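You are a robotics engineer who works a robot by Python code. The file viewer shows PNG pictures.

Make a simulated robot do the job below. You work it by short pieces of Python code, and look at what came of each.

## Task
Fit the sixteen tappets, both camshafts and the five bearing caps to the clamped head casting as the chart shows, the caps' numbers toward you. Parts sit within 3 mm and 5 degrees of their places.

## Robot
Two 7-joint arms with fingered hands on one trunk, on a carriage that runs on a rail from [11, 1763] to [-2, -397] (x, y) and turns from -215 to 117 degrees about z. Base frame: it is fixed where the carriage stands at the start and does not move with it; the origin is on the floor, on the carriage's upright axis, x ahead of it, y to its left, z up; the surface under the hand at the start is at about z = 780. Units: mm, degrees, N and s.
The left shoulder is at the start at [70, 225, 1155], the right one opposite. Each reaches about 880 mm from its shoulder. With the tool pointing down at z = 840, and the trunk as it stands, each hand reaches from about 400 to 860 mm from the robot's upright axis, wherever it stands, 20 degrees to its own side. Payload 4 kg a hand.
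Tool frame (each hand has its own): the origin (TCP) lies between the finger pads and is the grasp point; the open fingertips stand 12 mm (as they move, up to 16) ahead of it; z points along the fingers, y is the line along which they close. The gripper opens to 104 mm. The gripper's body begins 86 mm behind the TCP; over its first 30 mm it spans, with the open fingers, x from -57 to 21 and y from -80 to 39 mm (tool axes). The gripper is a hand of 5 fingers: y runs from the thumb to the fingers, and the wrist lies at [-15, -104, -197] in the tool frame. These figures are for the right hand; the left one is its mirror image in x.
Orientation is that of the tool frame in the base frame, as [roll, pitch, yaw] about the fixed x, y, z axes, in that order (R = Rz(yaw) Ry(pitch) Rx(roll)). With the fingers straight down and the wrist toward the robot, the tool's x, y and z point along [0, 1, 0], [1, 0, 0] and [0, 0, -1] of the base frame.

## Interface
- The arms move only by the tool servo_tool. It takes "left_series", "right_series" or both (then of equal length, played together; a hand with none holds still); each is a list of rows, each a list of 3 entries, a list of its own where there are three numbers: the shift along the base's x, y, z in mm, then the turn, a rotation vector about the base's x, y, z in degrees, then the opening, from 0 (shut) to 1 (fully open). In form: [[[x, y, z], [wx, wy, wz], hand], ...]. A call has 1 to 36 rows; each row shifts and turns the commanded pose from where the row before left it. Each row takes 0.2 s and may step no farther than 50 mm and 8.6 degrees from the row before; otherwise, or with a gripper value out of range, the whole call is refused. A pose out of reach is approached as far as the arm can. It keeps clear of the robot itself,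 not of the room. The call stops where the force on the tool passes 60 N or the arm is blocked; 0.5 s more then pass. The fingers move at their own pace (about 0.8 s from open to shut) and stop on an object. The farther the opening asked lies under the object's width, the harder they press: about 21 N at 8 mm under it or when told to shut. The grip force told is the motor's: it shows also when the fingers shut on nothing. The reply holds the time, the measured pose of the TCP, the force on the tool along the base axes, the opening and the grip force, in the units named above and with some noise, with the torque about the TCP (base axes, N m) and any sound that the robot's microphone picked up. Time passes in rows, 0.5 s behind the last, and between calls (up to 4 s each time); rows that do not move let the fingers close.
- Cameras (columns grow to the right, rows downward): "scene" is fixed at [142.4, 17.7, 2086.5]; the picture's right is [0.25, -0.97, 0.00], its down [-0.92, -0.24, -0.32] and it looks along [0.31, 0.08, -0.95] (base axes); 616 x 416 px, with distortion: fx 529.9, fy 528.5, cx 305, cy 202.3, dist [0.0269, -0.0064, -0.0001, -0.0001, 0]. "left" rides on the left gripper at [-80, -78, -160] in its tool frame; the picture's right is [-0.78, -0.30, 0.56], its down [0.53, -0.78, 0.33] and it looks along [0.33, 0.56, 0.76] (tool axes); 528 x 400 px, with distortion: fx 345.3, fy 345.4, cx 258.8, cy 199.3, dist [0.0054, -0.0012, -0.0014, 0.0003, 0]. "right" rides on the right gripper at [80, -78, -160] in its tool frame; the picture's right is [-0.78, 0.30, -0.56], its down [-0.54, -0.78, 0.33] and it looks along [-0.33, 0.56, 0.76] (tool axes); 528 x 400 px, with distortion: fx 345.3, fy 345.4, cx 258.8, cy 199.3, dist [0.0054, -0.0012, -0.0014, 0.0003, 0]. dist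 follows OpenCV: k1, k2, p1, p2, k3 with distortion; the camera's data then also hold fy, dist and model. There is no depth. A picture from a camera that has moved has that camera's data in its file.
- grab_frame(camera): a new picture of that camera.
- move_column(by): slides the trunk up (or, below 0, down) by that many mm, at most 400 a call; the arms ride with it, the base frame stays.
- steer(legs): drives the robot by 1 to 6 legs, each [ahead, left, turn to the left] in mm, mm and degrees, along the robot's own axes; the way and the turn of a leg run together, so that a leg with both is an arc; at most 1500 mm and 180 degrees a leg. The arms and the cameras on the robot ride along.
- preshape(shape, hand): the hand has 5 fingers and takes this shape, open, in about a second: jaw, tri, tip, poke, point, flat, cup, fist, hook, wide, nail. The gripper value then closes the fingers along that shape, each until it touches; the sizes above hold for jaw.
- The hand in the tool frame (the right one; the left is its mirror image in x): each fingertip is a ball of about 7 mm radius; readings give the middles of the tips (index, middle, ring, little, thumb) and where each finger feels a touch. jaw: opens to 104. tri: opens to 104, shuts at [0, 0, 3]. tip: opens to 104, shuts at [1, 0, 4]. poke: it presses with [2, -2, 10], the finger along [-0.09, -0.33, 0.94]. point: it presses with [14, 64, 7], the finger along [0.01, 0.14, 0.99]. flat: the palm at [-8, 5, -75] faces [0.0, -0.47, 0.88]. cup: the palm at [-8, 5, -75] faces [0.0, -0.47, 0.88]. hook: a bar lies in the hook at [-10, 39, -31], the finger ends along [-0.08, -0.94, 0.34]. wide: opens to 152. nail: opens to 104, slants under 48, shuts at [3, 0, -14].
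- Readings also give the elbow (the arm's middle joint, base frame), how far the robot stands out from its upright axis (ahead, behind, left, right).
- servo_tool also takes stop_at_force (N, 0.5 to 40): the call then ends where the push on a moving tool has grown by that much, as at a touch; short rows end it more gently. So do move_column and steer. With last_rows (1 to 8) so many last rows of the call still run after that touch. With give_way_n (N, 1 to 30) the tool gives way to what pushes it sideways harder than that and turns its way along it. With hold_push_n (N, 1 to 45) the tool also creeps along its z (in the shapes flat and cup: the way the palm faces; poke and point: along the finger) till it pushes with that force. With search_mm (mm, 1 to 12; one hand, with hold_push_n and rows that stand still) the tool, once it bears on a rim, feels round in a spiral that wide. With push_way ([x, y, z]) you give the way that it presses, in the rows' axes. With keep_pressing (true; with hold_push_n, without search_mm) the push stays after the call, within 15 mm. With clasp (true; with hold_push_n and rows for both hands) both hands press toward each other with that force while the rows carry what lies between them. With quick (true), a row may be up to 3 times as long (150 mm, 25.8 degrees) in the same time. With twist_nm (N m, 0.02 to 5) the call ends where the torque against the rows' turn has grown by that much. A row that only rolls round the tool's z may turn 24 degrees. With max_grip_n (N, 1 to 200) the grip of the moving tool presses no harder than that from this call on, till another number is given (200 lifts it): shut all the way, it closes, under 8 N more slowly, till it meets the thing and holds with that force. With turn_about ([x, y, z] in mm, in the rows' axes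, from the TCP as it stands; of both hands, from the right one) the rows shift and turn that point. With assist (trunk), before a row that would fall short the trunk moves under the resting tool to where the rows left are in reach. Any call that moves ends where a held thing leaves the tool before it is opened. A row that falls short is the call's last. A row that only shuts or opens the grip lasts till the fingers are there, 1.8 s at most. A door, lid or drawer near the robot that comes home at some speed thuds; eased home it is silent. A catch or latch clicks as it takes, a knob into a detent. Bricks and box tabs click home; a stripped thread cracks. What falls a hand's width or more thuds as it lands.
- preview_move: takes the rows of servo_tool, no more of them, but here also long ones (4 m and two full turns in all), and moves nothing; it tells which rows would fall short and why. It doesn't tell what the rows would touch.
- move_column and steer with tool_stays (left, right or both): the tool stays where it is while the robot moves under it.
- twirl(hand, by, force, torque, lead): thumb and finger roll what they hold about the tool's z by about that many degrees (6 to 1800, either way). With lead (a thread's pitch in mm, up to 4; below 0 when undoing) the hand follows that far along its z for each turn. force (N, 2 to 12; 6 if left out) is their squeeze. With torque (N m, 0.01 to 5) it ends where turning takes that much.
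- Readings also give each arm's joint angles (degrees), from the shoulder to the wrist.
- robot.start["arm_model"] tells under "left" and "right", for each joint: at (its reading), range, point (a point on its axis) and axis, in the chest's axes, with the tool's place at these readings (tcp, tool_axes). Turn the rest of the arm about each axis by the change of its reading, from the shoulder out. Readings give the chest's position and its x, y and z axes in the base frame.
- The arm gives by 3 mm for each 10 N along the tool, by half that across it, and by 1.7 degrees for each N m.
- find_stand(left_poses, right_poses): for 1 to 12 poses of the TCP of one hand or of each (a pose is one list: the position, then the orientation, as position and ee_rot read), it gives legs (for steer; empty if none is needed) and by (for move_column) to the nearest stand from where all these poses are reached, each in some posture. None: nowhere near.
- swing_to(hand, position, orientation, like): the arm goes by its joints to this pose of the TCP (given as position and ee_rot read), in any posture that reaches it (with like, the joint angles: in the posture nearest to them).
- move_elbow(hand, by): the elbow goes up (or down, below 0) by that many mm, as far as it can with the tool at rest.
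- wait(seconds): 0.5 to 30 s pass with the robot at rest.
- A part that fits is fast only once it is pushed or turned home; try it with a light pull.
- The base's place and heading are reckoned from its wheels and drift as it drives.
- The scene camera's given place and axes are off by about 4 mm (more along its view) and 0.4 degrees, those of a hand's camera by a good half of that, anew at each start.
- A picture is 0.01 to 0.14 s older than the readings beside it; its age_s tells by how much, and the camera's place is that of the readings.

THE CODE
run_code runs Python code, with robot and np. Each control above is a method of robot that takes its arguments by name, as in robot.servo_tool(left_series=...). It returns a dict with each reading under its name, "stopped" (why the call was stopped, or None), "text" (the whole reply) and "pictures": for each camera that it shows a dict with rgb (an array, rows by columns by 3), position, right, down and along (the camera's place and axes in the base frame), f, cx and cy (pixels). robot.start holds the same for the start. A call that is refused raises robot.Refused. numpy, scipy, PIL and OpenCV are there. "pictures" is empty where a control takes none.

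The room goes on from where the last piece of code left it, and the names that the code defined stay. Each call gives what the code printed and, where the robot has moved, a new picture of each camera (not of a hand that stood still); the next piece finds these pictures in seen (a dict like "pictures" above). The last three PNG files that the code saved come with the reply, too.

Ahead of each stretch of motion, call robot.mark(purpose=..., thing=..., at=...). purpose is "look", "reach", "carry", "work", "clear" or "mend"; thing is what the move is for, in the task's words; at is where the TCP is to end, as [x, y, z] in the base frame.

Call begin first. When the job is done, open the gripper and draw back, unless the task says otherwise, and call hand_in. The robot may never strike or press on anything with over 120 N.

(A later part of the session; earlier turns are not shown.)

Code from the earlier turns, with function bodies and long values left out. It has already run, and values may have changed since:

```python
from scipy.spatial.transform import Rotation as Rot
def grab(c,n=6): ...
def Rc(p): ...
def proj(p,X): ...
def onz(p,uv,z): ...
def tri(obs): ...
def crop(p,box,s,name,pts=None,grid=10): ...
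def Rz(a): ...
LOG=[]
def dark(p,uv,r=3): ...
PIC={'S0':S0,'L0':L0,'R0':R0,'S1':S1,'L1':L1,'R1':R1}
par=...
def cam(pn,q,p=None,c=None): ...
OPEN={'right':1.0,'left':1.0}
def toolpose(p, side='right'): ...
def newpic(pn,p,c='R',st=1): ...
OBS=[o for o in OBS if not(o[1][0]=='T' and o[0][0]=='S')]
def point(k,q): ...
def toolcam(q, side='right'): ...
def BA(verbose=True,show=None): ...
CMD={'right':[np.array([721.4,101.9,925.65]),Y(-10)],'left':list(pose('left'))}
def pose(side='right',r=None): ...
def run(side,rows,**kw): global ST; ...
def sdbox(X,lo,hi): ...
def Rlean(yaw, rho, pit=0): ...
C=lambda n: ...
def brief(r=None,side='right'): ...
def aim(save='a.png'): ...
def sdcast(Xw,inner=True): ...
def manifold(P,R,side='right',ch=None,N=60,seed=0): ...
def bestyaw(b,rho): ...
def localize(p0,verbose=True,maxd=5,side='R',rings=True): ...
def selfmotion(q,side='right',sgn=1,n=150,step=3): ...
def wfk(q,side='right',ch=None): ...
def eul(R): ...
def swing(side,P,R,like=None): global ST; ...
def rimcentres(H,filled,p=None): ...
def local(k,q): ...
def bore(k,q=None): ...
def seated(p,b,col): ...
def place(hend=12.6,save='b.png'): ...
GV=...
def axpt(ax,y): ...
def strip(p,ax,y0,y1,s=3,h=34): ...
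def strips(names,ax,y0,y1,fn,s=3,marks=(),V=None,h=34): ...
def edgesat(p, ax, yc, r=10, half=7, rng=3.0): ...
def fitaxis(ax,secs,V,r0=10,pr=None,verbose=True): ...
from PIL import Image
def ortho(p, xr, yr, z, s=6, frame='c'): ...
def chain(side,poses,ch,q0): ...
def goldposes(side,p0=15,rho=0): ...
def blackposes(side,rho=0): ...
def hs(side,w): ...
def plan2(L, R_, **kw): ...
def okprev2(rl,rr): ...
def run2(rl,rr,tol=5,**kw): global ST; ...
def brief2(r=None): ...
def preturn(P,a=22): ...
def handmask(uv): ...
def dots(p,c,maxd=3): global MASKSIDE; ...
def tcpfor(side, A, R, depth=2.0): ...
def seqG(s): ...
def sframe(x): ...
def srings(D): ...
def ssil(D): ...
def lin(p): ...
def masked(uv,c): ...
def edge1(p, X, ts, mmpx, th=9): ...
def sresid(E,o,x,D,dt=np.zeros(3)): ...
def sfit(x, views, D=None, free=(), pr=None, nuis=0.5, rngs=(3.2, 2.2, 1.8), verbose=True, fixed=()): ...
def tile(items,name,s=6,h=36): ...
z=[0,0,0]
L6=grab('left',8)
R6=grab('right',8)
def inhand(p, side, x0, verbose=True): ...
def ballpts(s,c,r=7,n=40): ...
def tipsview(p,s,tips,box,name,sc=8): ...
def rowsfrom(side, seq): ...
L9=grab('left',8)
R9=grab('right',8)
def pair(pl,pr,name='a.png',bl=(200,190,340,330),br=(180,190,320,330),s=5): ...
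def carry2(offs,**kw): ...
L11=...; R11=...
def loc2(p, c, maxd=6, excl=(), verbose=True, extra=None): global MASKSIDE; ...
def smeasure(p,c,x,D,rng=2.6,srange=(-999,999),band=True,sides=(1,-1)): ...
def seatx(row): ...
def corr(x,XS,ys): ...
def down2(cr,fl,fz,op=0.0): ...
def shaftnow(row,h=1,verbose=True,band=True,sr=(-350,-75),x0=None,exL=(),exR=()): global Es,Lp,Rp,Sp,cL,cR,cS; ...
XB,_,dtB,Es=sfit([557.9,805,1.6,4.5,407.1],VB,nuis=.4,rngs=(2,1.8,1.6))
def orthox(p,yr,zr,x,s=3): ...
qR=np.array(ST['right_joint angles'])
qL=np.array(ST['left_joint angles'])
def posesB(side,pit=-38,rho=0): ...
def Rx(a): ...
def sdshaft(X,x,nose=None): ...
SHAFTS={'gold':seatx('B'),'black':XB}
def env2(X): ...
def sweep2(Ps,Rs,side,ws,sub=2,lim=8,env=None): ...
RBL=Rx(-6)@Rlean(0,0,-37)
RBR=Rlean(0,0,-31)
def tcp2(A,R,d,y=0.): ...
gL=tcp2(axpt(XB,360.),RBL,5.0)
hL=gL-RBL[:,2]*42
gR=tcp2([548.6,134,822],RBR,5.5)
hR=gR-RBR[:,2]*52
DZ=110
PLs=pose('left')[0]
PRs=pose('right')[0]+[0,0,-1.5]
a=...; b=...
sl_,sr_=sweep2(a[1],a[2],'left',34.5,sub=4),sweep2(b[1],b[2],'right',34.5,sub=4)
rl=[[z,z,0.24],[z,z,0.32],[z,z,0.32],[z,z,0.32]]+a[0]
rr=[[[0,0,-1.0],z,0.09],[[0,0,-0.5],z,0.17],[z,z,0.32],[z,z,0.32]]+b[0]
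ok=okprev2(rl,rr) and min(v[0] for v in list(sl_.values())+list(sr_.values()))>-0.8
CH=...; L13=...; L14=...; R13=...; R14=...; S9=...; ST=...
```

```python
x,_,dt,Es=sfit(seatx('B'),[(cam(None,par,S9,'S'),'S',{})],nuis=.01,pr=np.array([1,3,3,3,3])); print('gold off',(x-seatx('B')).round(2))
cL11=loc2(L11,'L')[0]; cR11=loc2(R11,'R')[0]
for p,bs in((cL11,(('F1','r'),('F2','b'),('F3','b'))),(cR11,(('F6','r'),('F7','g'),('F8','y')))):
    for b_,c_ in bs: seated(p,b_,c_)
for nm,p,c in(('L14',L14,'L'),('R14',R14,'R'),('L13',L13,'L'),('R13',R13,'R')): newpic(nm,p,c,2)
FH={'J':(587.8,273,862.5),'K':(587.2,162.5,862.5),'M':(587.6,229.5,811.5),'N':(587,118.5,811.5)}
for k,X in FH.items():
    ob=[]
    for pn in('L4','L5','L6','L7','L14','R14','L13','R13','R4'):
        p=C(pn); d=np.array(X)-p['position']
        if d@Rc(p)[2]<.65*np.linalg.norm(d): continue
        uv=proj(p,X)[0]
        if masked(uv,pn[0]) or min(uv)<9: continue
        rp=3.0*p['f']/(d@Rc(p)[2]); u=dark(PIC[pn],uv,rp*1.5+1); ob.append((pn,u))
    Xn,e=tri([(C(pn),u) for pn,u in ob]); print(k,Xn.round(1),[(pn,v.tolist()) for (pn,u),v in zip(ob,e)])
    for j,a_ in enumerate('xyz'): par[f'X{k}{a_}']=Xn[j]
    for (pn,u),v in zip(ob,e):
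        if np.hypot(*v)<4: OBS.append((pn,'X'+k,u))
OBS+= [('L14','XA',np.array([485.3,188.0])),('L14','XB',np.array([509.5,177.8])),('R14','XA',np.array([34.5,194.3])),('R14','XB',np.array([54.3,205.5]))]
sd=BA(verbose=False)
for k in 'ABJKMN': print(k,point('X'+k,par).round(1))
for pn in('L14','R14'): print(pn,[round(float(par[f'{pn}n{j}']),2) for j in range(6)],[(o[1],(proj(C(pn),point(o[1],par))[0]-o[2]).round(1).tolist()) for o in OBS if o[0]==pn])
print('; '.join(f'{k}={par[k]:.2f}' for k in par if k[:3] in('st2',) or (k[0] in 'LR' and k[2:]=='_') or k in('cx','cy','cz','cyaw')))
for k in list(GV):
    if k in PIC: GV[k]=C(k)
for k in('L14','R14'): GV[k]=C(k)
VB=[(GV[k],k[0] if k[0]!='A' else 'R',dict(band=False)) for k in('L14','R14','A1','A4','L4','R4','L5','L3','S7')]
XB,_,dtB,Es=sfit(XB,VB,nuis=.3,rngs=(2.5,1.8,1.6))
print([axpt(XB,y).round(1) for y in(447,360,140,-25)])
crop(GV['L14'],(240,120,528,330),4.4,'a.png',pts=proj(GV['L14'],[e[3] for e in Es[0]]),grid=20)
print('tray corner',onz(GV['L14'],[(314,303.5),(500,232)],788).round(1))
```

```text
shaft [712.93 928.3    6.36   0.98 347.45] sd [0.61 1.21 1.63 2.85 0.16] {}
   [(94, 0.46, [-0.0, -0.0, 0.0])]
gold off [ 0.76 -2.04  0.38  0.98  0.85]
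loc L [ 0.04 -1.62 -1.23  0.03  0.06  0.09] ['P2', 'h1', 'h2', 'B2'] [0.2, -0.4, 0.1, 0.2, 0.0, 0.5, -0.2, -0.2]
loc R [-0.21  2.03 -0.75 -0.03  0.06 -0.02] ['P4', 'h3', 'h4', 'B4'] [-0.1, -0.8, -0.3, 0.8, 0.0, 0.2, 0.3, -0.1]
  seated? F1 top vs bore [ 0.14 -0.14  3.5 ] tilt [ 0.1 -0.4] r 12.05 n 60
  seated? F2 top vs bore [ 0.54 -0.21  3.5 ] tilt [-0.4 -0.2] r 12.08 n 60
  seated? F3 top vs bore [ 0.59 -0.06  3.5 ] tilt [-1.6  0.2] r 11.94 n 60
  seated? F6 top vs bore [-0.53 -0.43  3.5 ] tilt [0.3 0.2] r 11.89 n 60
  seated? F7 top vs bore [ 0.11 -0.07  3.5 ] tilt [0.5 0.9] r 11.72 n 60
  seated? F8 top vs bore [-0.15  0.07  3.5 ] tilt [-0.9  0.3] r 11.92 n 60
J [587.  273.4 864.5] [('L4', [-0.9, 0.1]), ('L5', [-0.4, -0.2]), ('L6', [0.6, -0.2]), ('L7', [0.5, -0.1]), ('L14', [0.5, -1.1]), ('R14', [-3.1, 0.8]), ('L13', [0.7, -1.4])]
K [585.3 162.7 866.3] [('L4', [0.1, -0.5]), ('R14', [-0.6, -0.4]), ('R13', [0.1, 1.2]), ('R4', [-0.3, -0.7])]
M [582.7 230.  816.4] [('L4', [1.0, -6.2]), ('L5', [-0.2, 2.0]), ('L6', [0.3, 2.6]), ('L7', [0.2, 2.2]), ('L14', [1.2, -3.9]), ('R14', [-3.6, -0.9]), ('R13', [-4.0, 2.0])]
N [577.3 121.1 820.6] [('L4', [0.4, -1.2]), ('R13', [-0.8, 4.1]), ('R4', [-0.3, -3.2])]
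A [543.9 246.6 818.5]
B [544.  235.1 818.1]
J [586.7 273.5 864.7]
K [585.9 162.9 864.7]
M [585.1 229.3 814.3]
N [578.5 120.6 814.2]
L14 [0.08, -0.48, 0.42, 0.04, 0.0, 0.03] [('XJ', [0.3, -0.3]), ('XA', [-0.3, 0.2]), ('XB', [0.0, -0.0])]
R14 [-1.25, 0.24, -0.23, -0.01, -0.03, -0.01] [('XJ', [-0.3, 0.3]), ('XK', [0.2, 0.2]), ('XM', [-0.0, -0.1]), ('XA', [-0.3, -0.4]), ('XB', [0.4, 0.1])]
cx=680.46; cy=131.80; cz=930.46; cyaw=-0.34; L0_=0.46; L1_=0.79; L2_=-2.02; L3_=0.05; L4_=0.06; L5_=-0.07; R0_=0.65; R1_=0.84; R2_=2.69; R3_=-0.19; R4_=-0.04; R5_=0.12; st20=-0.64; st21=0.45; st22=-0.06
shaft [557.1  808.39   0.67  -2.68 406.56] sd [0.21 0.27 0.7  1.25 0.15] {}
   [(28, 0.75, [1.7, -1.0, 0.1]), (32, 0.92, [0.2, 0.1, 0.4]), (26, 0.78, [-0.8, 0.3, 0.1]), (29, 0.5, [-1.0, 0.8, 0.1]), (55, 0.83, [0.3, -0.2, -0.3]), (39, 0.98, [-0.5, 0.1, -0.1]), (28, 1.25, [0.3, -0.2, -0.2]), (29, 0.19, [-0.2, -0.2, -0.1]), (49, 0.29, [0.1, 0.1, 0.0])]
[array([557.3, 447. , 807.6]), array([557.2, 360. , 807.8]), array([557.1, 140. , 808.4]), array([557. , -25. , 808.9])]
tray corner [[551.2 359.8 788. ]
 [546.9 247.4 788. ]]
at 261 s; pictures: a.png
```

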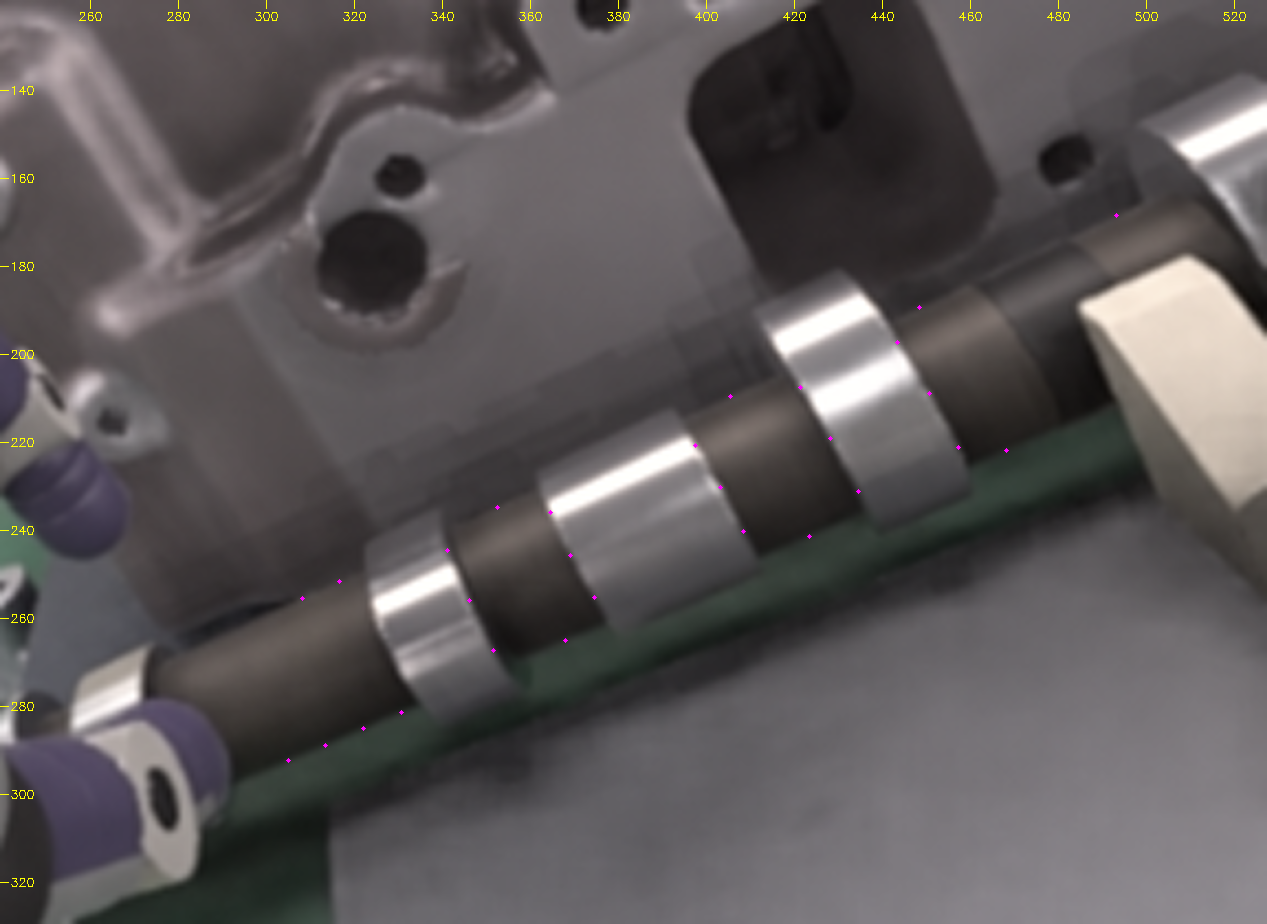

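```python
OBS[:]=[o for o in OBS if o[1] not in('XM','XN')]
for pn,k,uv,r_ in(('L14','XM',(482,155.8),7),('R14','XM',(90,182.5),6.5),('R14','XN',(223.5,261),5.5),('L5','XM',(277.5,54),4.5),('L4','XN',(465,101),4)):
    OBS.append((pn,k,dark(PIC[pn],uv,r_)))
for k,X in(('M',(587,229.5,812)),('N',(586.3,118.5,812))):
    for j,a_ in enumerate('xyz'): par[f'X{k}{a_}']=X[j]
sd=BA(verbose=False)
for k in 'ABJKMN': print(k,point('X'+k,par).round(1))
for pn in('L14','R14'): print(pn,[round(float(par[f'{pn}n{j}']),2) for j in range(6)],[(o[1],(proj(C(pn),point(o[1],par))[0]-o[2]).round(1).tolist()) for o in OBS if o[0]==pn])
print('; '.join(f'{k}={par[k]:.2f}' for k in par if k[:3] in('st2',) or (k[0] in 'LR' and k[2:]=='_') or k in('cx','cy','cz','cyaw')))
for k in list(GV):
    if k in PIC: GV[k]=C(k)
VB=[(GV[k],k[0] if k[0]!='A' else 'R',dict(band=False)) for k in('L14','R14','A1','A4','L4','R4','L5','L3','S7')]
XB,_,dtB,Es=sfit(XB,VB,nuis=.4,rngs=(2.5,1.8,1.6))
TCs={s:toolcam(par,s) for s in('left','right')}; TC=TCs['right']
def tool_from_cam(pc,side,dt=0):
    # tool pose (model frame) from a calibrated camera pose
    tc=TCs[side]; Rt=Rc(pc).T@Rc(tc); return pc['position']+dt-Rt@tc['position'],Rt
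Pn,Rn_=tool_from_cam(GV['L14'],'left',dtB[0]); print('left tool',Pn.round(1),eul(Rn_),'reading',toolpose(L14,'left')[0].round(1),'cmd',CMD['left'][0].round(1))
A=axpt(XB,360.); print('axis in tool',((A-Pn)@Rn_).round(1))
print('tray corner',onz(GV['L14'],[(314,303.5),(500,232)],788).round(1))
```

```text
A [544.  246.4 818.7]
B [544.1 234.9 818.3]
J [586.7 273.3 864.9]
K [585.8 162.9 865. ]
M [587.5 229.5 812.7]
N [584.9 119.4 814.2]
L14 [0.04, -0.6, 0.39, 0.05, 0.02, 0.03] [('XJ', [0.3, -0.3]), ('XA', [-0.4, 0.3]), ('XB', [-0.1, 0.0]), ('XM', [0.3, -0.1])]
R14 [-1.12, 0.08, -0.18, -0.01, -0.04, -0.01] [('XJ', [-0.3, 0.3]), ('XK', [0.1, 0.2]), ('XA', [-0.2, -0.5]), ('XB', [0.6, -0.0]), ('XM', [-0.3, 0.0]), ('XN', [0.1, 0.0])]
cx=680.48; cy=131.83; cz=930.40; cyaw=-0.33; L0_=0.47; L1_=0.84; L2_=-1.94; L3_=0.07; L4_=0.06; L5_=-0.11; R0_=0.65; R1_=0.82; R2_=2.71; R3_=-0.19; R4_=-0.05; R5_=0.11; st20=-0.57; st21=0.18; st22=-0.05
shaft [557.17 808.52   0.17  -2.96 406.49] sd [0.21 0.29 0.72 1.18 0.18] {}
   [(28, 0.74, [1.6, -0.8, 0.0]), (33, 0.9, [0.2, 0.2, 0.4]), (26, 0.77, [-0.8, 0.3, 0.1]), (29, 0.51, [-1.0, 0.8, 0.1]), (55, 0.81, [0.1, -0.2, -0.2]), (39, 0.99, [-0.1, 0.1, -0.0]), (28, 1.23, [0.2, -0.2, -0.3]), (29, 0.19, [-0.2, -0.3, -0.1]), (47, 0.3, [0.3, 0.1, 0.1])]
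left tool [536.9 362.4 840.3] [142.73, 5.86, 89.58] reading [534.8 363.8 839.9] cmd [533.3 363.4 840. ]
axis in tool [ 1.1 -3.5 38.1]
tray corner [[551.5 359.6 788. ]
 [547.3 247.1 788. ]]
at 261 s; pictures: none, as the robot has not moved
```

```python
P0,R0_=pose('left')
seq=[(P0+R0_@[2.4*f,-2.45*f,d],R0_,o) for f,d,o in((.5,5,.215),(1,13,.215),(1,22,.215),(1,30,.215),(1,36,.215),(1,38.5,.18),(1,40.1,.18))]
robot.mark(purpose='reach',thing='black-gear camshaft',at=seq[-1][0].round().tolist())
r=run('left',rowsfrom('left',seq),stop_at_force=6); brief(r,'left'); print(r['left_fingertips'],CMD['left'][0])
L15=grab('left',6); crop(L15,(200,190,340,330),6,'a.png')
```

```text
stop None | t 263.9 P [555.7, 360.9, 804.9] [142.6, 6.0, 89.6] F [-2.6, -0.7, 3.5] w 20.5 g 6.5
   * left_touch [[-0.7, 11.4, 3.8], None, None, None, [-1.1, -10.1, 3.7]]
[[-0.1, 14.9, 2.5], [8.1, -4.7, -52.4], [24.7, -7.2, -59.3], [35.8, -8.1, -65.4], [0.9, -14.7, 1.7]] [555.44  362.266 806.418]
at 264 s; pictures: scene, left, a.png
```

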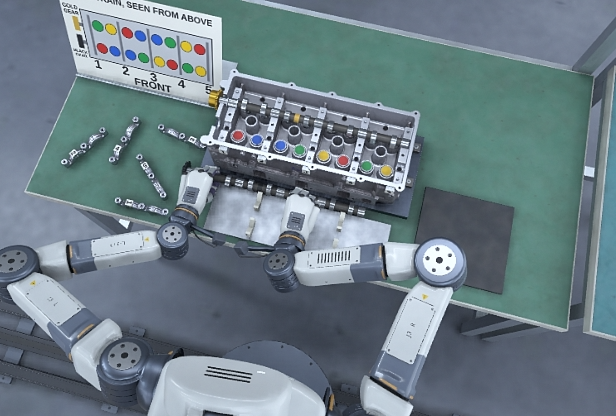

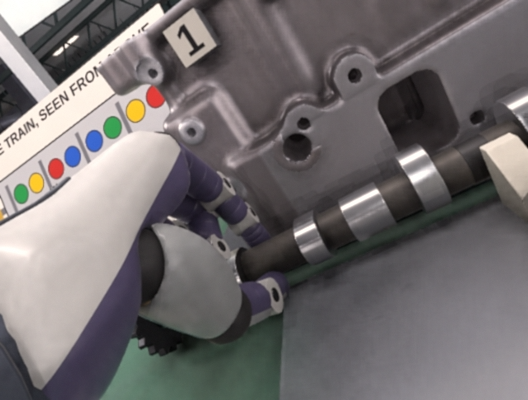

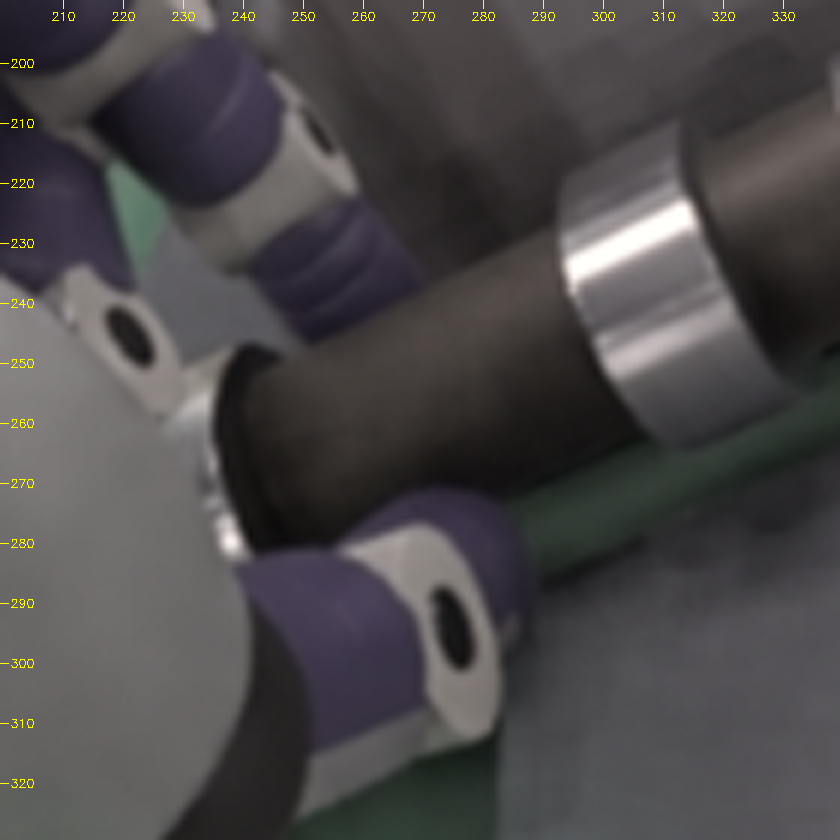

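```python
def inhand2(p,side,x0,band=False,ytool=None,sr=(-999,999),pr=np.array([4,4,6,6,4]),verbose=True):
    c=side[0].upper(); pc=cam(None,par,p,c); Pt,Rt=toolpose(p,side)
    x,D,dt,Es=sfit(x0,[(pc,c,dict(band=band,srange=sr))],nuis=1e-3,pr=pr,rngs=(3.5,2.5,1.8,1.8),verbose=False)
    O,u=sframe(x); Ot=(O-Pt)@Rt; ut=u@Rt; s0=-Ot[0]/ut[0]; A=Ot+s0*ut; res=sresid(Es[0],pc['position'],x,D)
    v=A[1:]-TCs[side]['position'][1:]; v/=np.linalg.norm(v); n=np.array([v[1],-v[0]])
    zz=None if ytool is None else (n@A[1:]-n[0]*ytool)/n[1]
    if verbose: print(side,'axis (y,z)',A[1:].round(2),'n',round(n@A[1:],2),'z if y=',ytool,'->',None if zz is None else round(zz,1),'s',round(s0,1),'dir',ut.round(3),'N',len(res),'rms',np.sqrt((res**2).mean()).round(2))
    return x,A,s0,ut
XG0=np.array([451.3,820.4,5.4,0,348])
pr0=np.array([4,4,2,2,4])
inhand2(L6,'left',XG0,True,0.8,pr=pr0); inhand2(L9,'left',XG0,True,1.0,pr=pr0); inhand2(R6,'right',XG0,True,-2.2,pr=pr0); inhand2(R9,'right',XG0,True,0.3,pr=pr0)
inhand2(L15,'left',XB,False,0.35,pr=pr0);
```

```text
left axis (y,z) [0.  4.1] n -1.78 z if y= 0.8 -> 5.8 s -53.3 dir [ 1.    -0.002 -0.003] N 27 rms 0.78
left axis (y,z) [-0.07 -8.17] n 3.72 z if y= 1.0 -> -6.1 s -47.7 dir [ 1.    -0.003 -0.003] N 26 rms 0.71
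right axis (y,z) [-0.68  4.67] n -2.59 z if y= -2.2 -> 1.4 s -375.6 dir [ 1.     0.014 -0.004] N 25 rms 0.73
right axis (y,z) [ 1.77 -0.8 ] n 1.94 z if y= 0.3 -> -3.7 s -369.3 dir [ 1.     0.012 -0.002] N 25 rms 0.62
left axis (y,z) [-0.42 -0.59] n -0.12 z if y= 0.35 -> 1.0 s -45.5 dir [ 0.995  0.053 -0.085] N 21 rms 1.47
at 264 s; pictures: none, as the robot has not moved
```

```python
P0,R0_=pose('left')
P1=P0+R0_@[0,1.0,1.9]
seq=[(P0+R0_@[0,.5,0],R0_,.212),(P0+R0_@[0,1,1],R0_,.212),(P1,R0_,.212),(P1,R0_,.212),(P1,R0_,0.),(P1,R0_,0.),(P1,R0_,0.)]
robot.mark(purpose='reach',thing='black-gear camshaft',at=P1.round().tolist())
r=run('left',rowsfrom('left',seq)); brief(r,'left'); print(r['left_fingertips'],CMD['left'][0])
L16=grab('left',6); crop(L16,(200,190,340,330),6,'a.png'); inhand2(L16,'left',XB,False,(r['left_fingertips'][0][1]+r['left_fingertips'][4][1])/2+.7,pr=pr0);
```

```text
stop None | t 266.6 P [556.8, 362.9, 805.3] [142.6, 6.0, 89.6] F [-3.2, -0.7, 2.7] w 19.2 g 21.3
   * left_mean force [-2.79, -0.08, 3.88]
   * left_touch [[-0.6, 11.9, 4.7], None, None, None, [-1.3, -8.4, 2.1]]
   * right_mean force [0.22, 0.06, -0.2]
[[-0.1, 16.6, 2.7], [7.7, -2.8, -57.4], [25.2, -5.4, -64.1], [36.3, -5.9, -68.7], [0.0, -12.4, 1.9]] [557.382 362.17  805.507]
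left axis (y,z) [ 0.63 -0.98] n 1.01 z if y= 2.8000000000000007 -> 3.3 s -45.2 dir [ 0.995  0.057 -0.084] N 19 rms 1.01
at 267 s; pictures: scene, a.png
```

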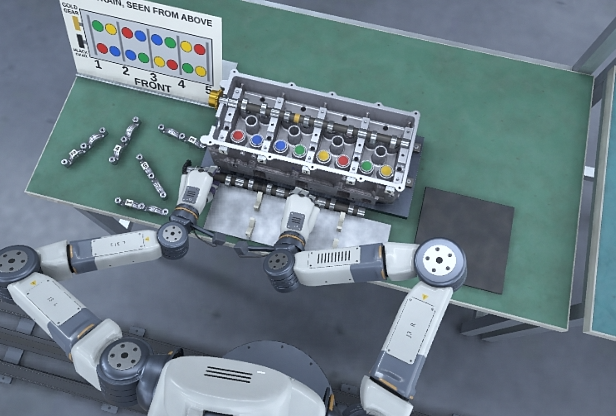

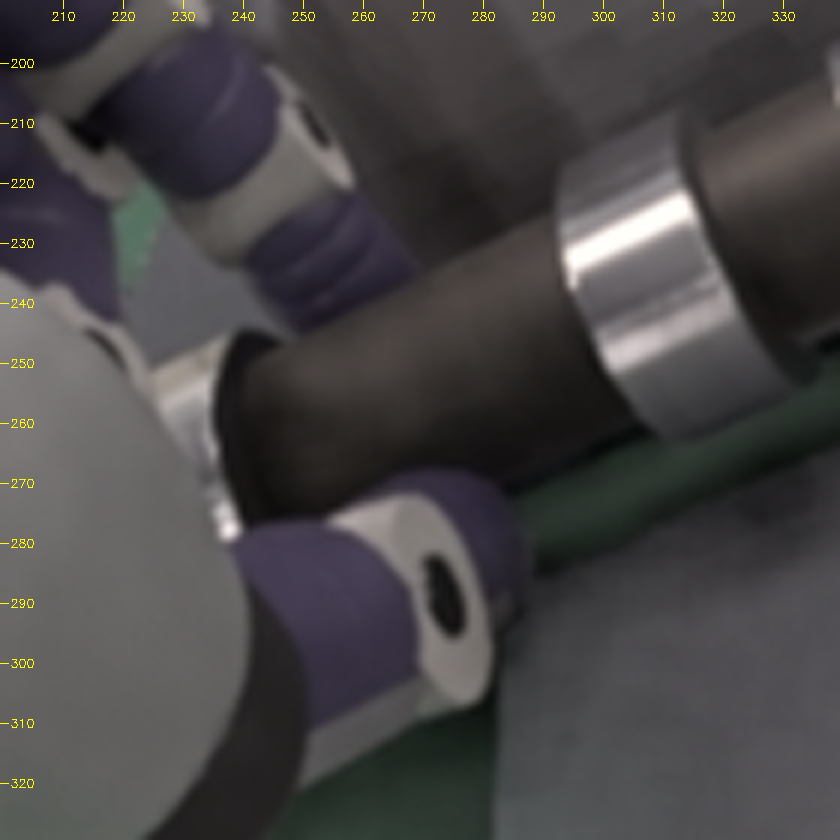

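```python
P0,R0_=pose('left')
B0=P0-R0_[:,2]*1.5
seq=[(B0+[0,0,1],R0_,0),(B0+[0,1.5,2.8],R0_,0),(B0+[0,4.3,3],R0_,0),(B0+[0,6.8,2.8],R0_,0),(B0+[0,6.8,1.2],R0_,0),(B0+[0,6.5,0],R0_,0),(B0+[0,6.5,0],R0_,0)]
robot.mark(purpose='mend',thing='black-gear camshaft',at=seq[-1][0].round().tolist())
r=run('left',rowsfrom('left',seq)); brief(r,'left'); print(r['left_fingertips'],CMD['left'][0])
L17=grab('left',6); R17=grab('right',6); S10=grab('scene',8); crop(L17,(200,190,340,330),6,'a.png')
inhand2(L17,'left',XB+[0,0,0,0,5],False,(r['left_fingertips'][0][1]+r['left_fingertips'][4][1])/2+.7,pr=pr0)
x,_,dt,Es=sfit(XB+[0,0,0,0,5],[(cam(None,par,L17,'L'),'L',dict(band=False)),(cam('R14',par,R17,'R'),'R',dict(band=False)),(cam(None,par,S10,'S'),'S',dict(band=False,srange=(-250,-60)))],nuis=.6,rngs=(4,2.5,1.8))
print('tray edge',onz(cam(None,par,L17,'L'),[(283,330)],788).round(1))
```

```text
stop None | t 268.1 P [556.1, 365.7, 806.9] [142.8, 6.0, 89.3] F [0.1, -4.9, 1.4] w 18.5 g 20.7
   * left_touch [[-1.2, 12.2, 3.4], None, None, None, [-2.0, -8.5, 1.8]]
[[-1.1, 16.0, 3.0], [8.7, -2.8, -57.2], [24.8, -4.7, -65.6], [37.4, -5.5, -69.6], [-1.2, -13.2, 1.9]] [556.479 368.795 806.698]
left axis (y,z) [ 0.37 -0.87] n 0.72 z if y= 2.1000000000000005 -> 2.6 s -43.9 dir [ 0.995  0.053 -0.09 ] N 21 rms 1.05
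shaft [555.85 807.08  -2.24   7.18 408.73] sd [0.52 0.48 2.37 1.99 0.43] {}
   [(21, 0.97, [0.5, -0.1, 0.1]), (33, 0.62, [-0.5, -0.3, -0.2]), (26, 0.49, [0.0, 0.5, 0.1])]
tray edge [[520.6 362.4 788. ]]
at 268 s; pictures: scene, a.png
```

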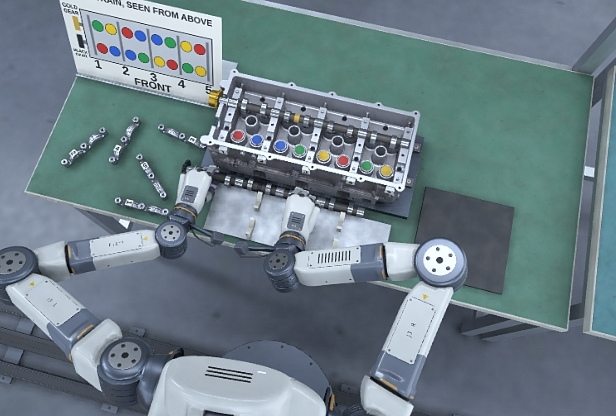

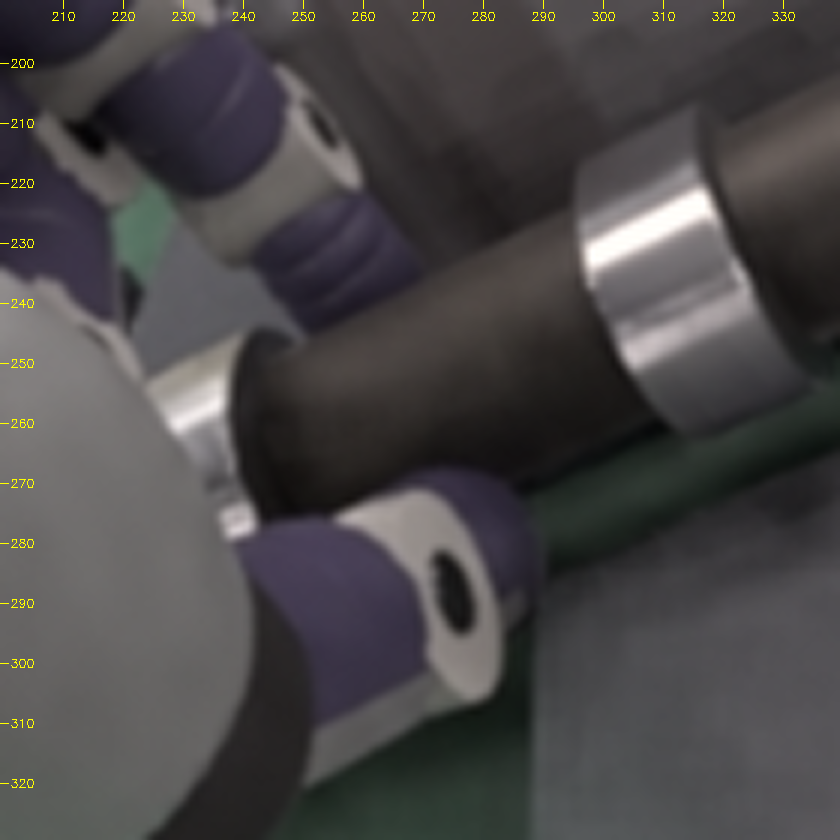

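```python
for nm,box,s in(('a.png',(0,130,260,340),4),('b.png',(280,320,400,400),5)):
    crop(R14,box,s,nm,grid=20); A_=np.array(Image.open(nm)); crop(R17,box,s,nm,grid=20); B_=np.array(Image.open(nm))
    if nm=='a.png': Image.fromarray(np.concatenate([A_[:,:660],B_[:,:660]],1)).save(nm)
    else: Image.fromarray(np.concatenate([A_,B_],1)).save(nm)
crop(S9,(320,190,380,235),10,'c.png'); A_=np.array(Image.open('c.png')); crop(S10,(320,190,380,235),10,'c.png'); Image.fromarray(np.concatenate([A_,np.array(Image.open('c.png'))],1)).save('c.png')
```

```text
at 268 s; pictures: a.png, b.png, c.png
```

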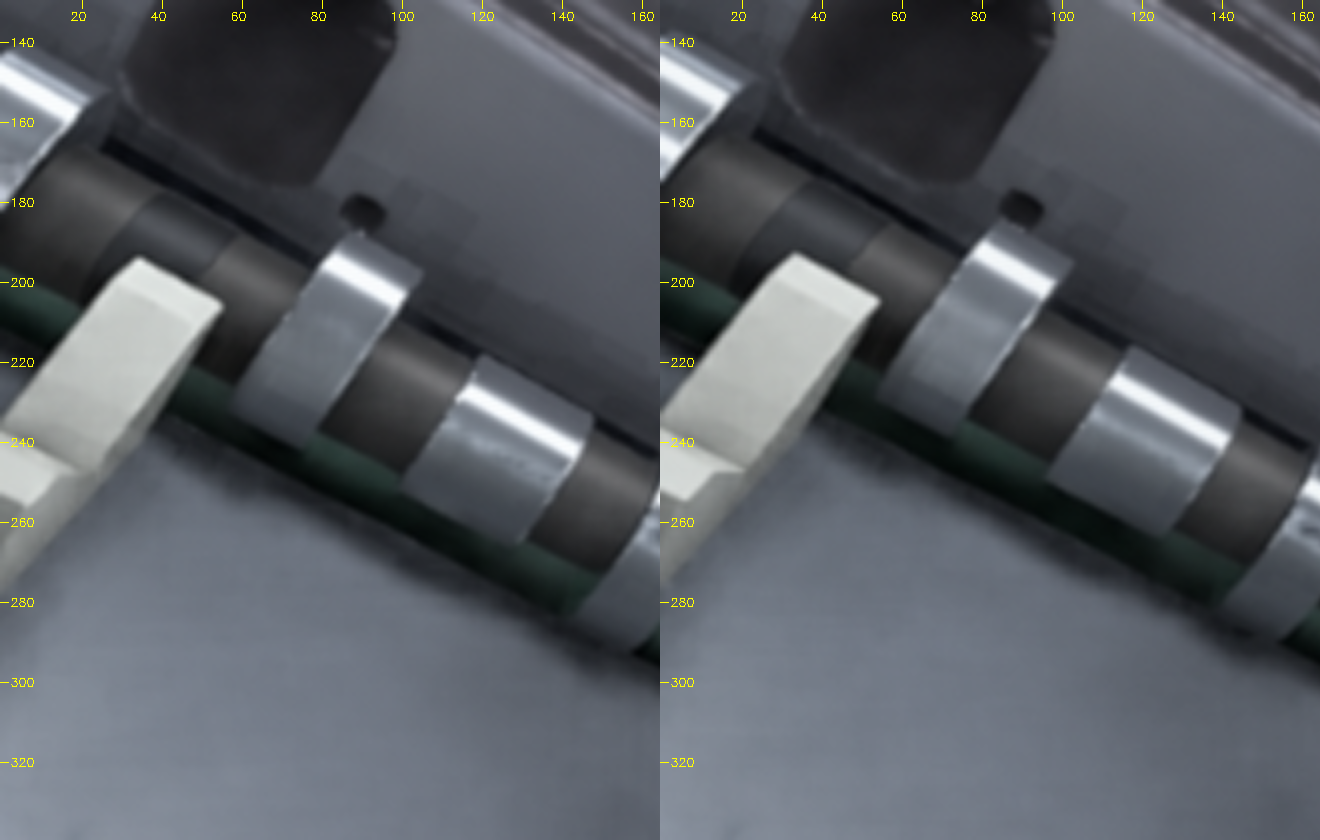

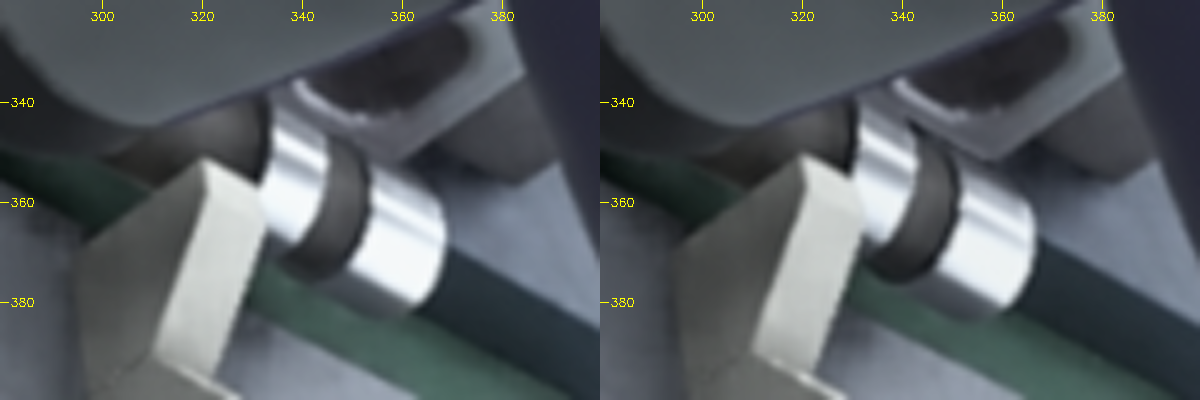

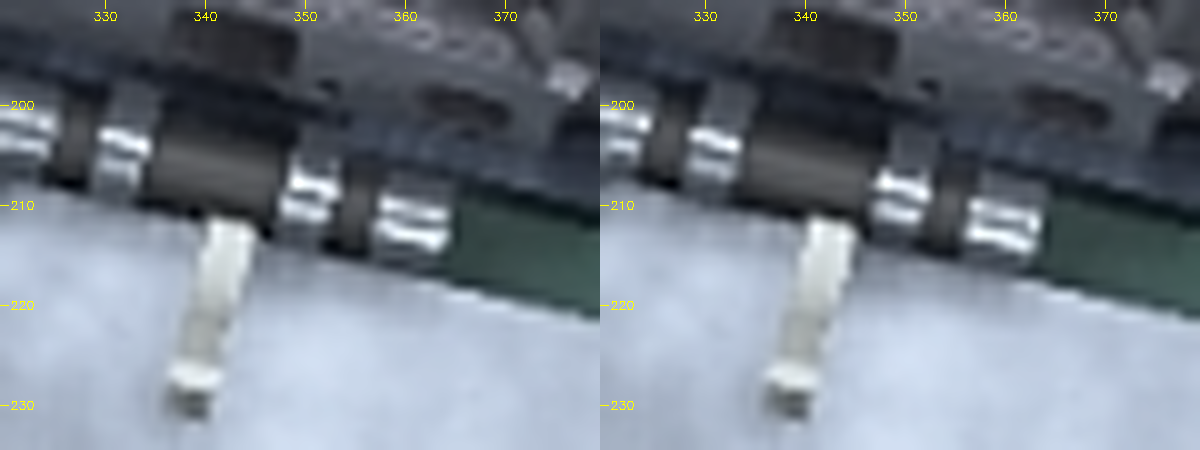

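```python
P0,R0_=pose('left')
E0=P0+[0,-1.3,0]; E1=E0+R0_@[0,1.0,4.6]
seq=[(P0+[0,1,2.8],R0_,0),(P0+[0,3.2,3],R0_,0),(P0+[0,3.2,2.8],R0_,0),(P0+[0,2,0.5],R0_,0),(E0,R0_,0),(E0,R0_,.22),(E0,R0_,.22),(E0*.5+E1*.5,R0_,.22),(E1,R0_,.22),(E1,R0_,.22),(E1,R0_,.22)]
robot.mark(purpose='mend',thing='black-gear camshaft',at=E1.round().tolist())
r=run('left',rowsfrom('left',seq)); brief(r,'left'); print(r['left_fingertips'],CMD['left'][0])
L18=grab('left',6); crop(L18,(200,190,340,330),6,'a.png')
inhand2(L18,'left',XB+[0,0,0,0,5],False,0.8,pr=pr0)
if np.linalg.norm(r['left_mean force'])<3:
    robot.mark(purpose='reach',thing='black-gear camshaft',at=E1.round().tolist())
    r=run('left',[[z,z,0.],[z,z,0.],[z,z,0.]]); brief(r,'left'); print(r['left_fingertips'])
    L19=grab('left',6); crop(L19,(200,190,340,330),6,'b.png'); inhand2(L19,'left',XB+[0,0,0,0,5],False,0.8,pr=pr0)
```

```text
stop None | t 271.0 P [561.4, 367.5, 803.1] [142.8, 6.0, 89.6] F [-0.3, 1.0, 1.7] w 22.7 g 0.1
   * left_mean force [-1.01, 1.35, 1.73]
   * left_touch [[-1.1, 10.3, 1.7], None, None, None, [-5.5, -15.8, 4.9]]
   * right_mean force [-0.04, 0.4, 0.11]
[[-1.1, 16.0, 3.0], [7.0, -3.2, -57.0], [24.8, -4.7, -65.6], [37.4, -5.5, -69.6], [-0.1, -15.5, 1.3]] [560.047 367.173 803.642]
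left axis (y,z) [-0.64 -5.63] n 1.98 z if y= 0.8 -> -2.8 s -44.7 dir [ 0.995  0.054 -0.086] N 20 rms 1.75
stop None | t 272.4 P [560.7, 367.1, 802.6] [142.8, 6.0, 89.6] F [0.1, 1.0, 0.2] w 16.6 g 13.0
   * left_mean force [-0.05, 0.45, 0.18]
   * left_touch [[-1.0, 9.4, 1.7], None, None, None, [-0.8, -9.5, 1.5]]
   * right_mean force [-0.14, -0.07, 0.15]
[[-0.9, 14.1, 4.0], [8.1, -2.2, -58.8], [24.8, -4.7, -65.6], [36.8, -6.2, -69.7], [-0.4, -14.1, 1.7]]
left axis (y,z) [-0.21 -5.95] n 2.53 z if y= 0.8 -> -4.0 s -45.2 dir [ 0.995  0.056 -0.085] N 20 rms 1.74
at 272 s; pictures: scene, left, a.png, b.png
```

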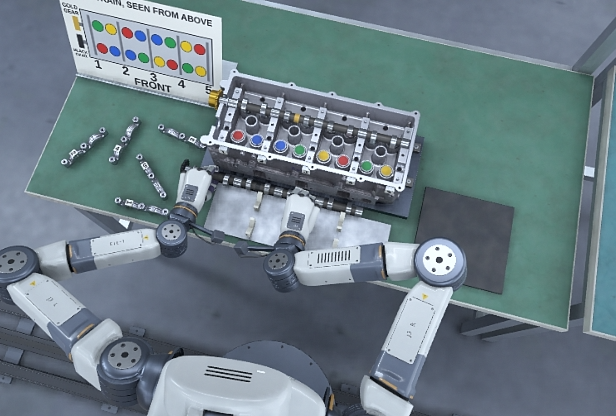

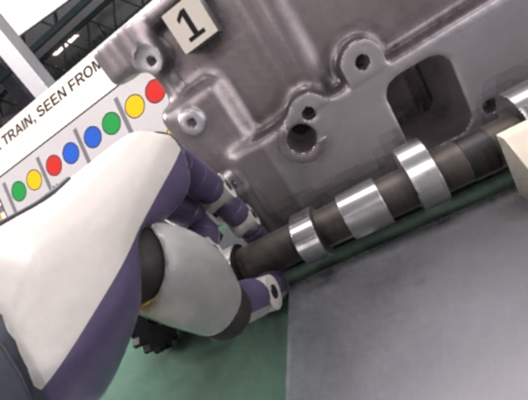

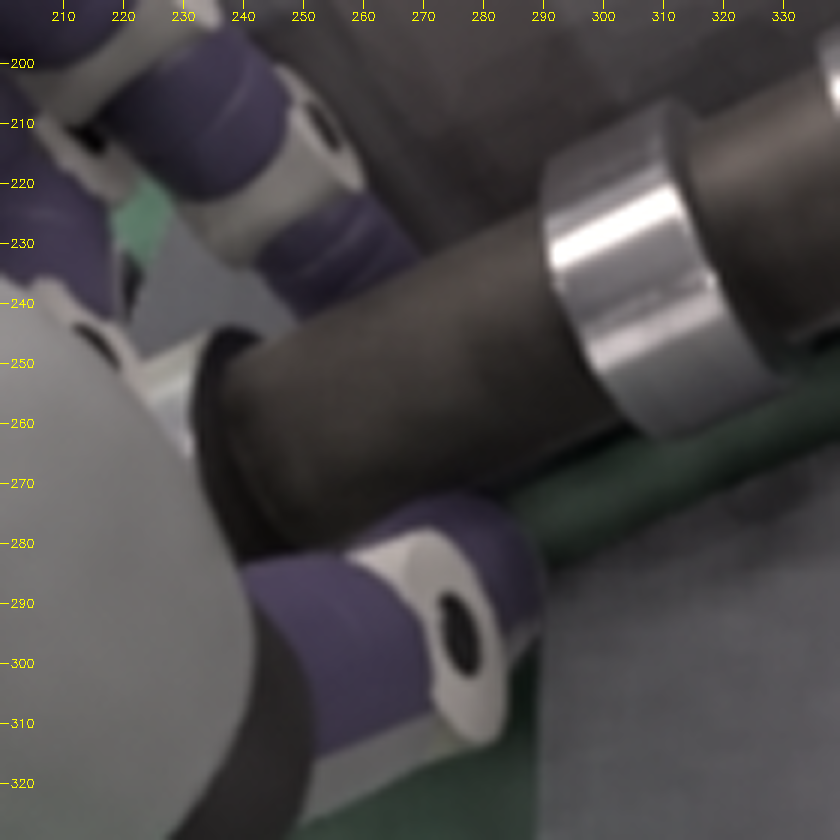

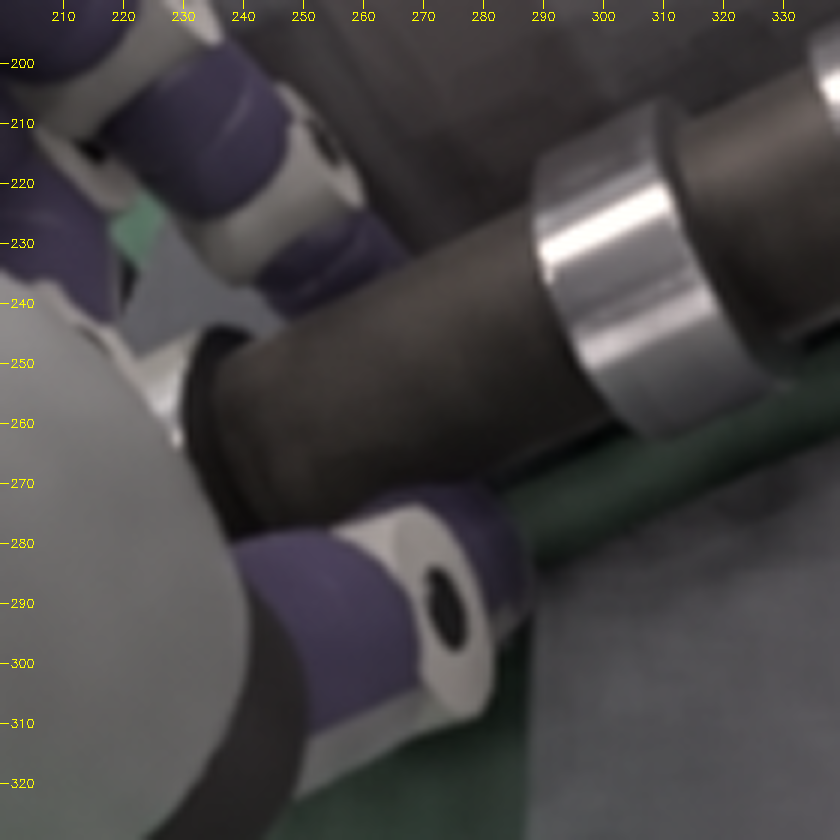

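```python
r=robot.wait(seconds=0.5); ST=r; brief(r,'left'); print(r['left_fingertips'])
R19=grab('right',6); S11=grab('scene',8); L19=grab('left',6)
x,_,dt,Es=sfit(XB+[0,0,0,0,5],[(cam(None,par,L19,'L'),'L',dict(band=False)),(cam('R14',par,R19,'R'),'R',dict(band=False)),(cam(None,par,S11,'S'),'S',dict(band=False,srange=(-250,-60)))],nuis=.6,rngs=(4,2.5,1.8)); XB1=x
```

```text
stop None | t 272.9 P [560.8, 367.0, 802.3] [142.8, 6.0, 89.6] F [0.3, 0.1, 0.4] w 16.4 g 14.9
   * left_mean force [0.06, -0.15, 0.03]
   * left_touch [[0.6, 9.7, 1.3], None, None, None, [-1.3, -9.6, -0.6]]
   * right_mean force [0.17, 0.0, -0.12]
[[0.5, 13.8, 3.3], [8.3, -2.6, -58.7], [24.7, -3.2, -66.7], [36.8, -6.2, -69.7], [-0.1, -13.4, 1.6]]
shaft [557.07 807.06  -1.79   7.62 413.09] sd [0.54 0.52 2.55 2.1  0.49] {}
   [(19, 0.99, [-0.5, -0.4, 0.1]), (32, 1.02, [-0.1, -0.2, -0.3]), (23, 0.43, [0.8, 1.1, 0.2])]
at 273 s; pictures: scene
```

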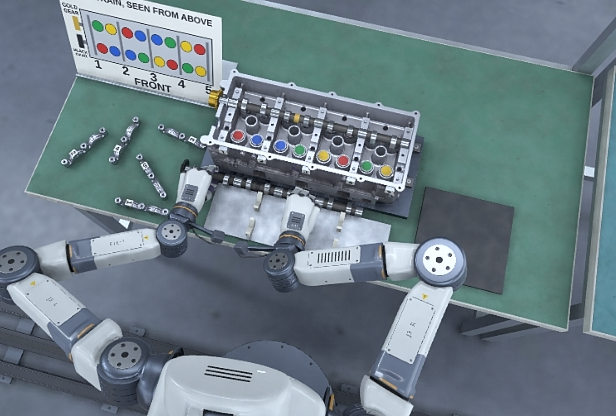

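```python
from scipy.spatial.transform import Slerp
PL0,RL0=pose('left'); PR0,RR0=pose('right')
aL=np.array([0,0.5,-4.5])        # axis point in the left tool
A0=PL0+RL0@aL; piv=np.array([557.3,-22,798.])
def lpose(dx,dz,f):
    L=np.linalg.norm(A0-[557.3,-22,806]); A=A0+[dx,0,dz]
    zr=806-8*min(dz/20,1); A[1]=-22+np.sqrt(L*L-(A[2]-zr)**2-(A[0]-557.3)**2)-2*min(dz/15,1)
    tilt=np.degrees(np.arcsin((A[2]-zr)/L))-np.degrees(np.arcsin((A0[2]-806)/L)); yaw=np.degrees(np.arctan2(-dx,A[1]+22))
    u0=np.array([0,1.,0]); R_=Rz(yaw)@Rx(tilt)@Rot.from_rotvec(u0*np.radians(6*f)).as_matrix()@RL0
    return A-R_@aL,R_,0.0
sl=[lpose(*t) for t in((0,2,0),(0,6,0),(-.3,12,0),(-.8,20,0),(-2,28,.1),(-5,36,.35),(-10,43,.65),(-15,47,.9),(-18,48.5,1),(-18,48.5,1),(-18,48.5,1),(-18,48.5,1))]
RR1=Rz(2.6)@Rx(1.5)@Rlean(0,0,-31); A3=np.array([549.6,413-4-268.1-5,822.])
gR=tcp2(A3,RR1,5.5); hR=gR-RR1[:,2]*36
sp=Slerp([0,1],Rot.from_matrix([RR0,RR1]))
sr=[(PR0+(hR-PR0)*f,sp(f).as_matrix(),.26) for f in(0,0,0,0,.08,.25,.5,.8,1,1,1,1)]
rl,rr=rowsfrom('left',sl),rowsfrom('right',sr)
print(np.round([s[0] for s in sl],1)[[0,3,5,8]],hR,gR)
print(sweep2([s[0] for s in sl],[s[1] for s in sl],'left',14),sweep2([PR0,hR,gR],[RR0,RR1,RR1],'right',27,sub=6))
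ok=okprev2(rl+[[z,z,0]],rr+[[(gR-hR).tolist(),z,.26]]); print(ok)
if ok:
    robot.mark(purpose='carry',thing='black-gear camshaft',at=sl[-1][0].round().tolist())
    r=run2(rl,rr,tol=12); brief2(); print(r['left_fingertips'],r['right_fingertips'])
    L20=grab('left',6); R20=grab('right',6); S12=grab('scene',8); pair(L20,R20)
```

```text
[[560.  366.9 805.6]
 [559.2 364.3 823.6]
 [554.9 363.  839.5]
 [541.6 361.1 851.9]] [532.14133921 134.34352788 851.13370141] [550.62698005 135.99155718 820.28625286]
{'tray': (2.4, 0), 'plate': (7.3, 0), 'face': (4.1, 0), 'black': (-10.6, 2)} {'face': (3.2, 1), 'black': (4.7, 1)}
True
stop None t 276.1
  left P [543.1, 361.9, 850.8] [148.8, -2.5, 93.4] cmd [541.6 361.1 851.9] F [-1.9, 2.8, -8.9] T [0.01, -0.01, 0.08] w 14.3 g 21.4 q [67.5, 66.6, -83.1, 134.6, 5.7, -72.3, 84.0]
  right P [534.0, 137.1, 852.7] [149.2, -0.9, 92.8] cmd [532.1 134.3 851.1] F [-0.3, 0.9, -0.2] T [0.01, 0.0, 0.01] w 27.1 g 0.1 q [100.2, 15.4, -114.8, 122.0, -158.3, 91.3, -62.4]
   * left_mean force [-1.34, 1.76, -9.14]
   * left_touch [[-4.8, 8.3, 2.5], None, None, None, [-3.1, -10.6, 1.8]]
   * right_mean force [-0.15, -0.01, 0.03]
[[-4.6, 11.3, 3.2], [8.3, -2.6, -58.7], [24.7, -3.2, -66.7], [36.8, -6.2, -69.7], [-2.0, -14.1, 3.1]] [[1.1, 20.2, 3.9], [-9.1, -4.0, -46.2], [-25.3, -6.7, -54.2], [-36.8, -7.7, -62.3], [0.4, -21.9, 2.4]]
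at 276 s; pictures: scene, right, left, a.png
```

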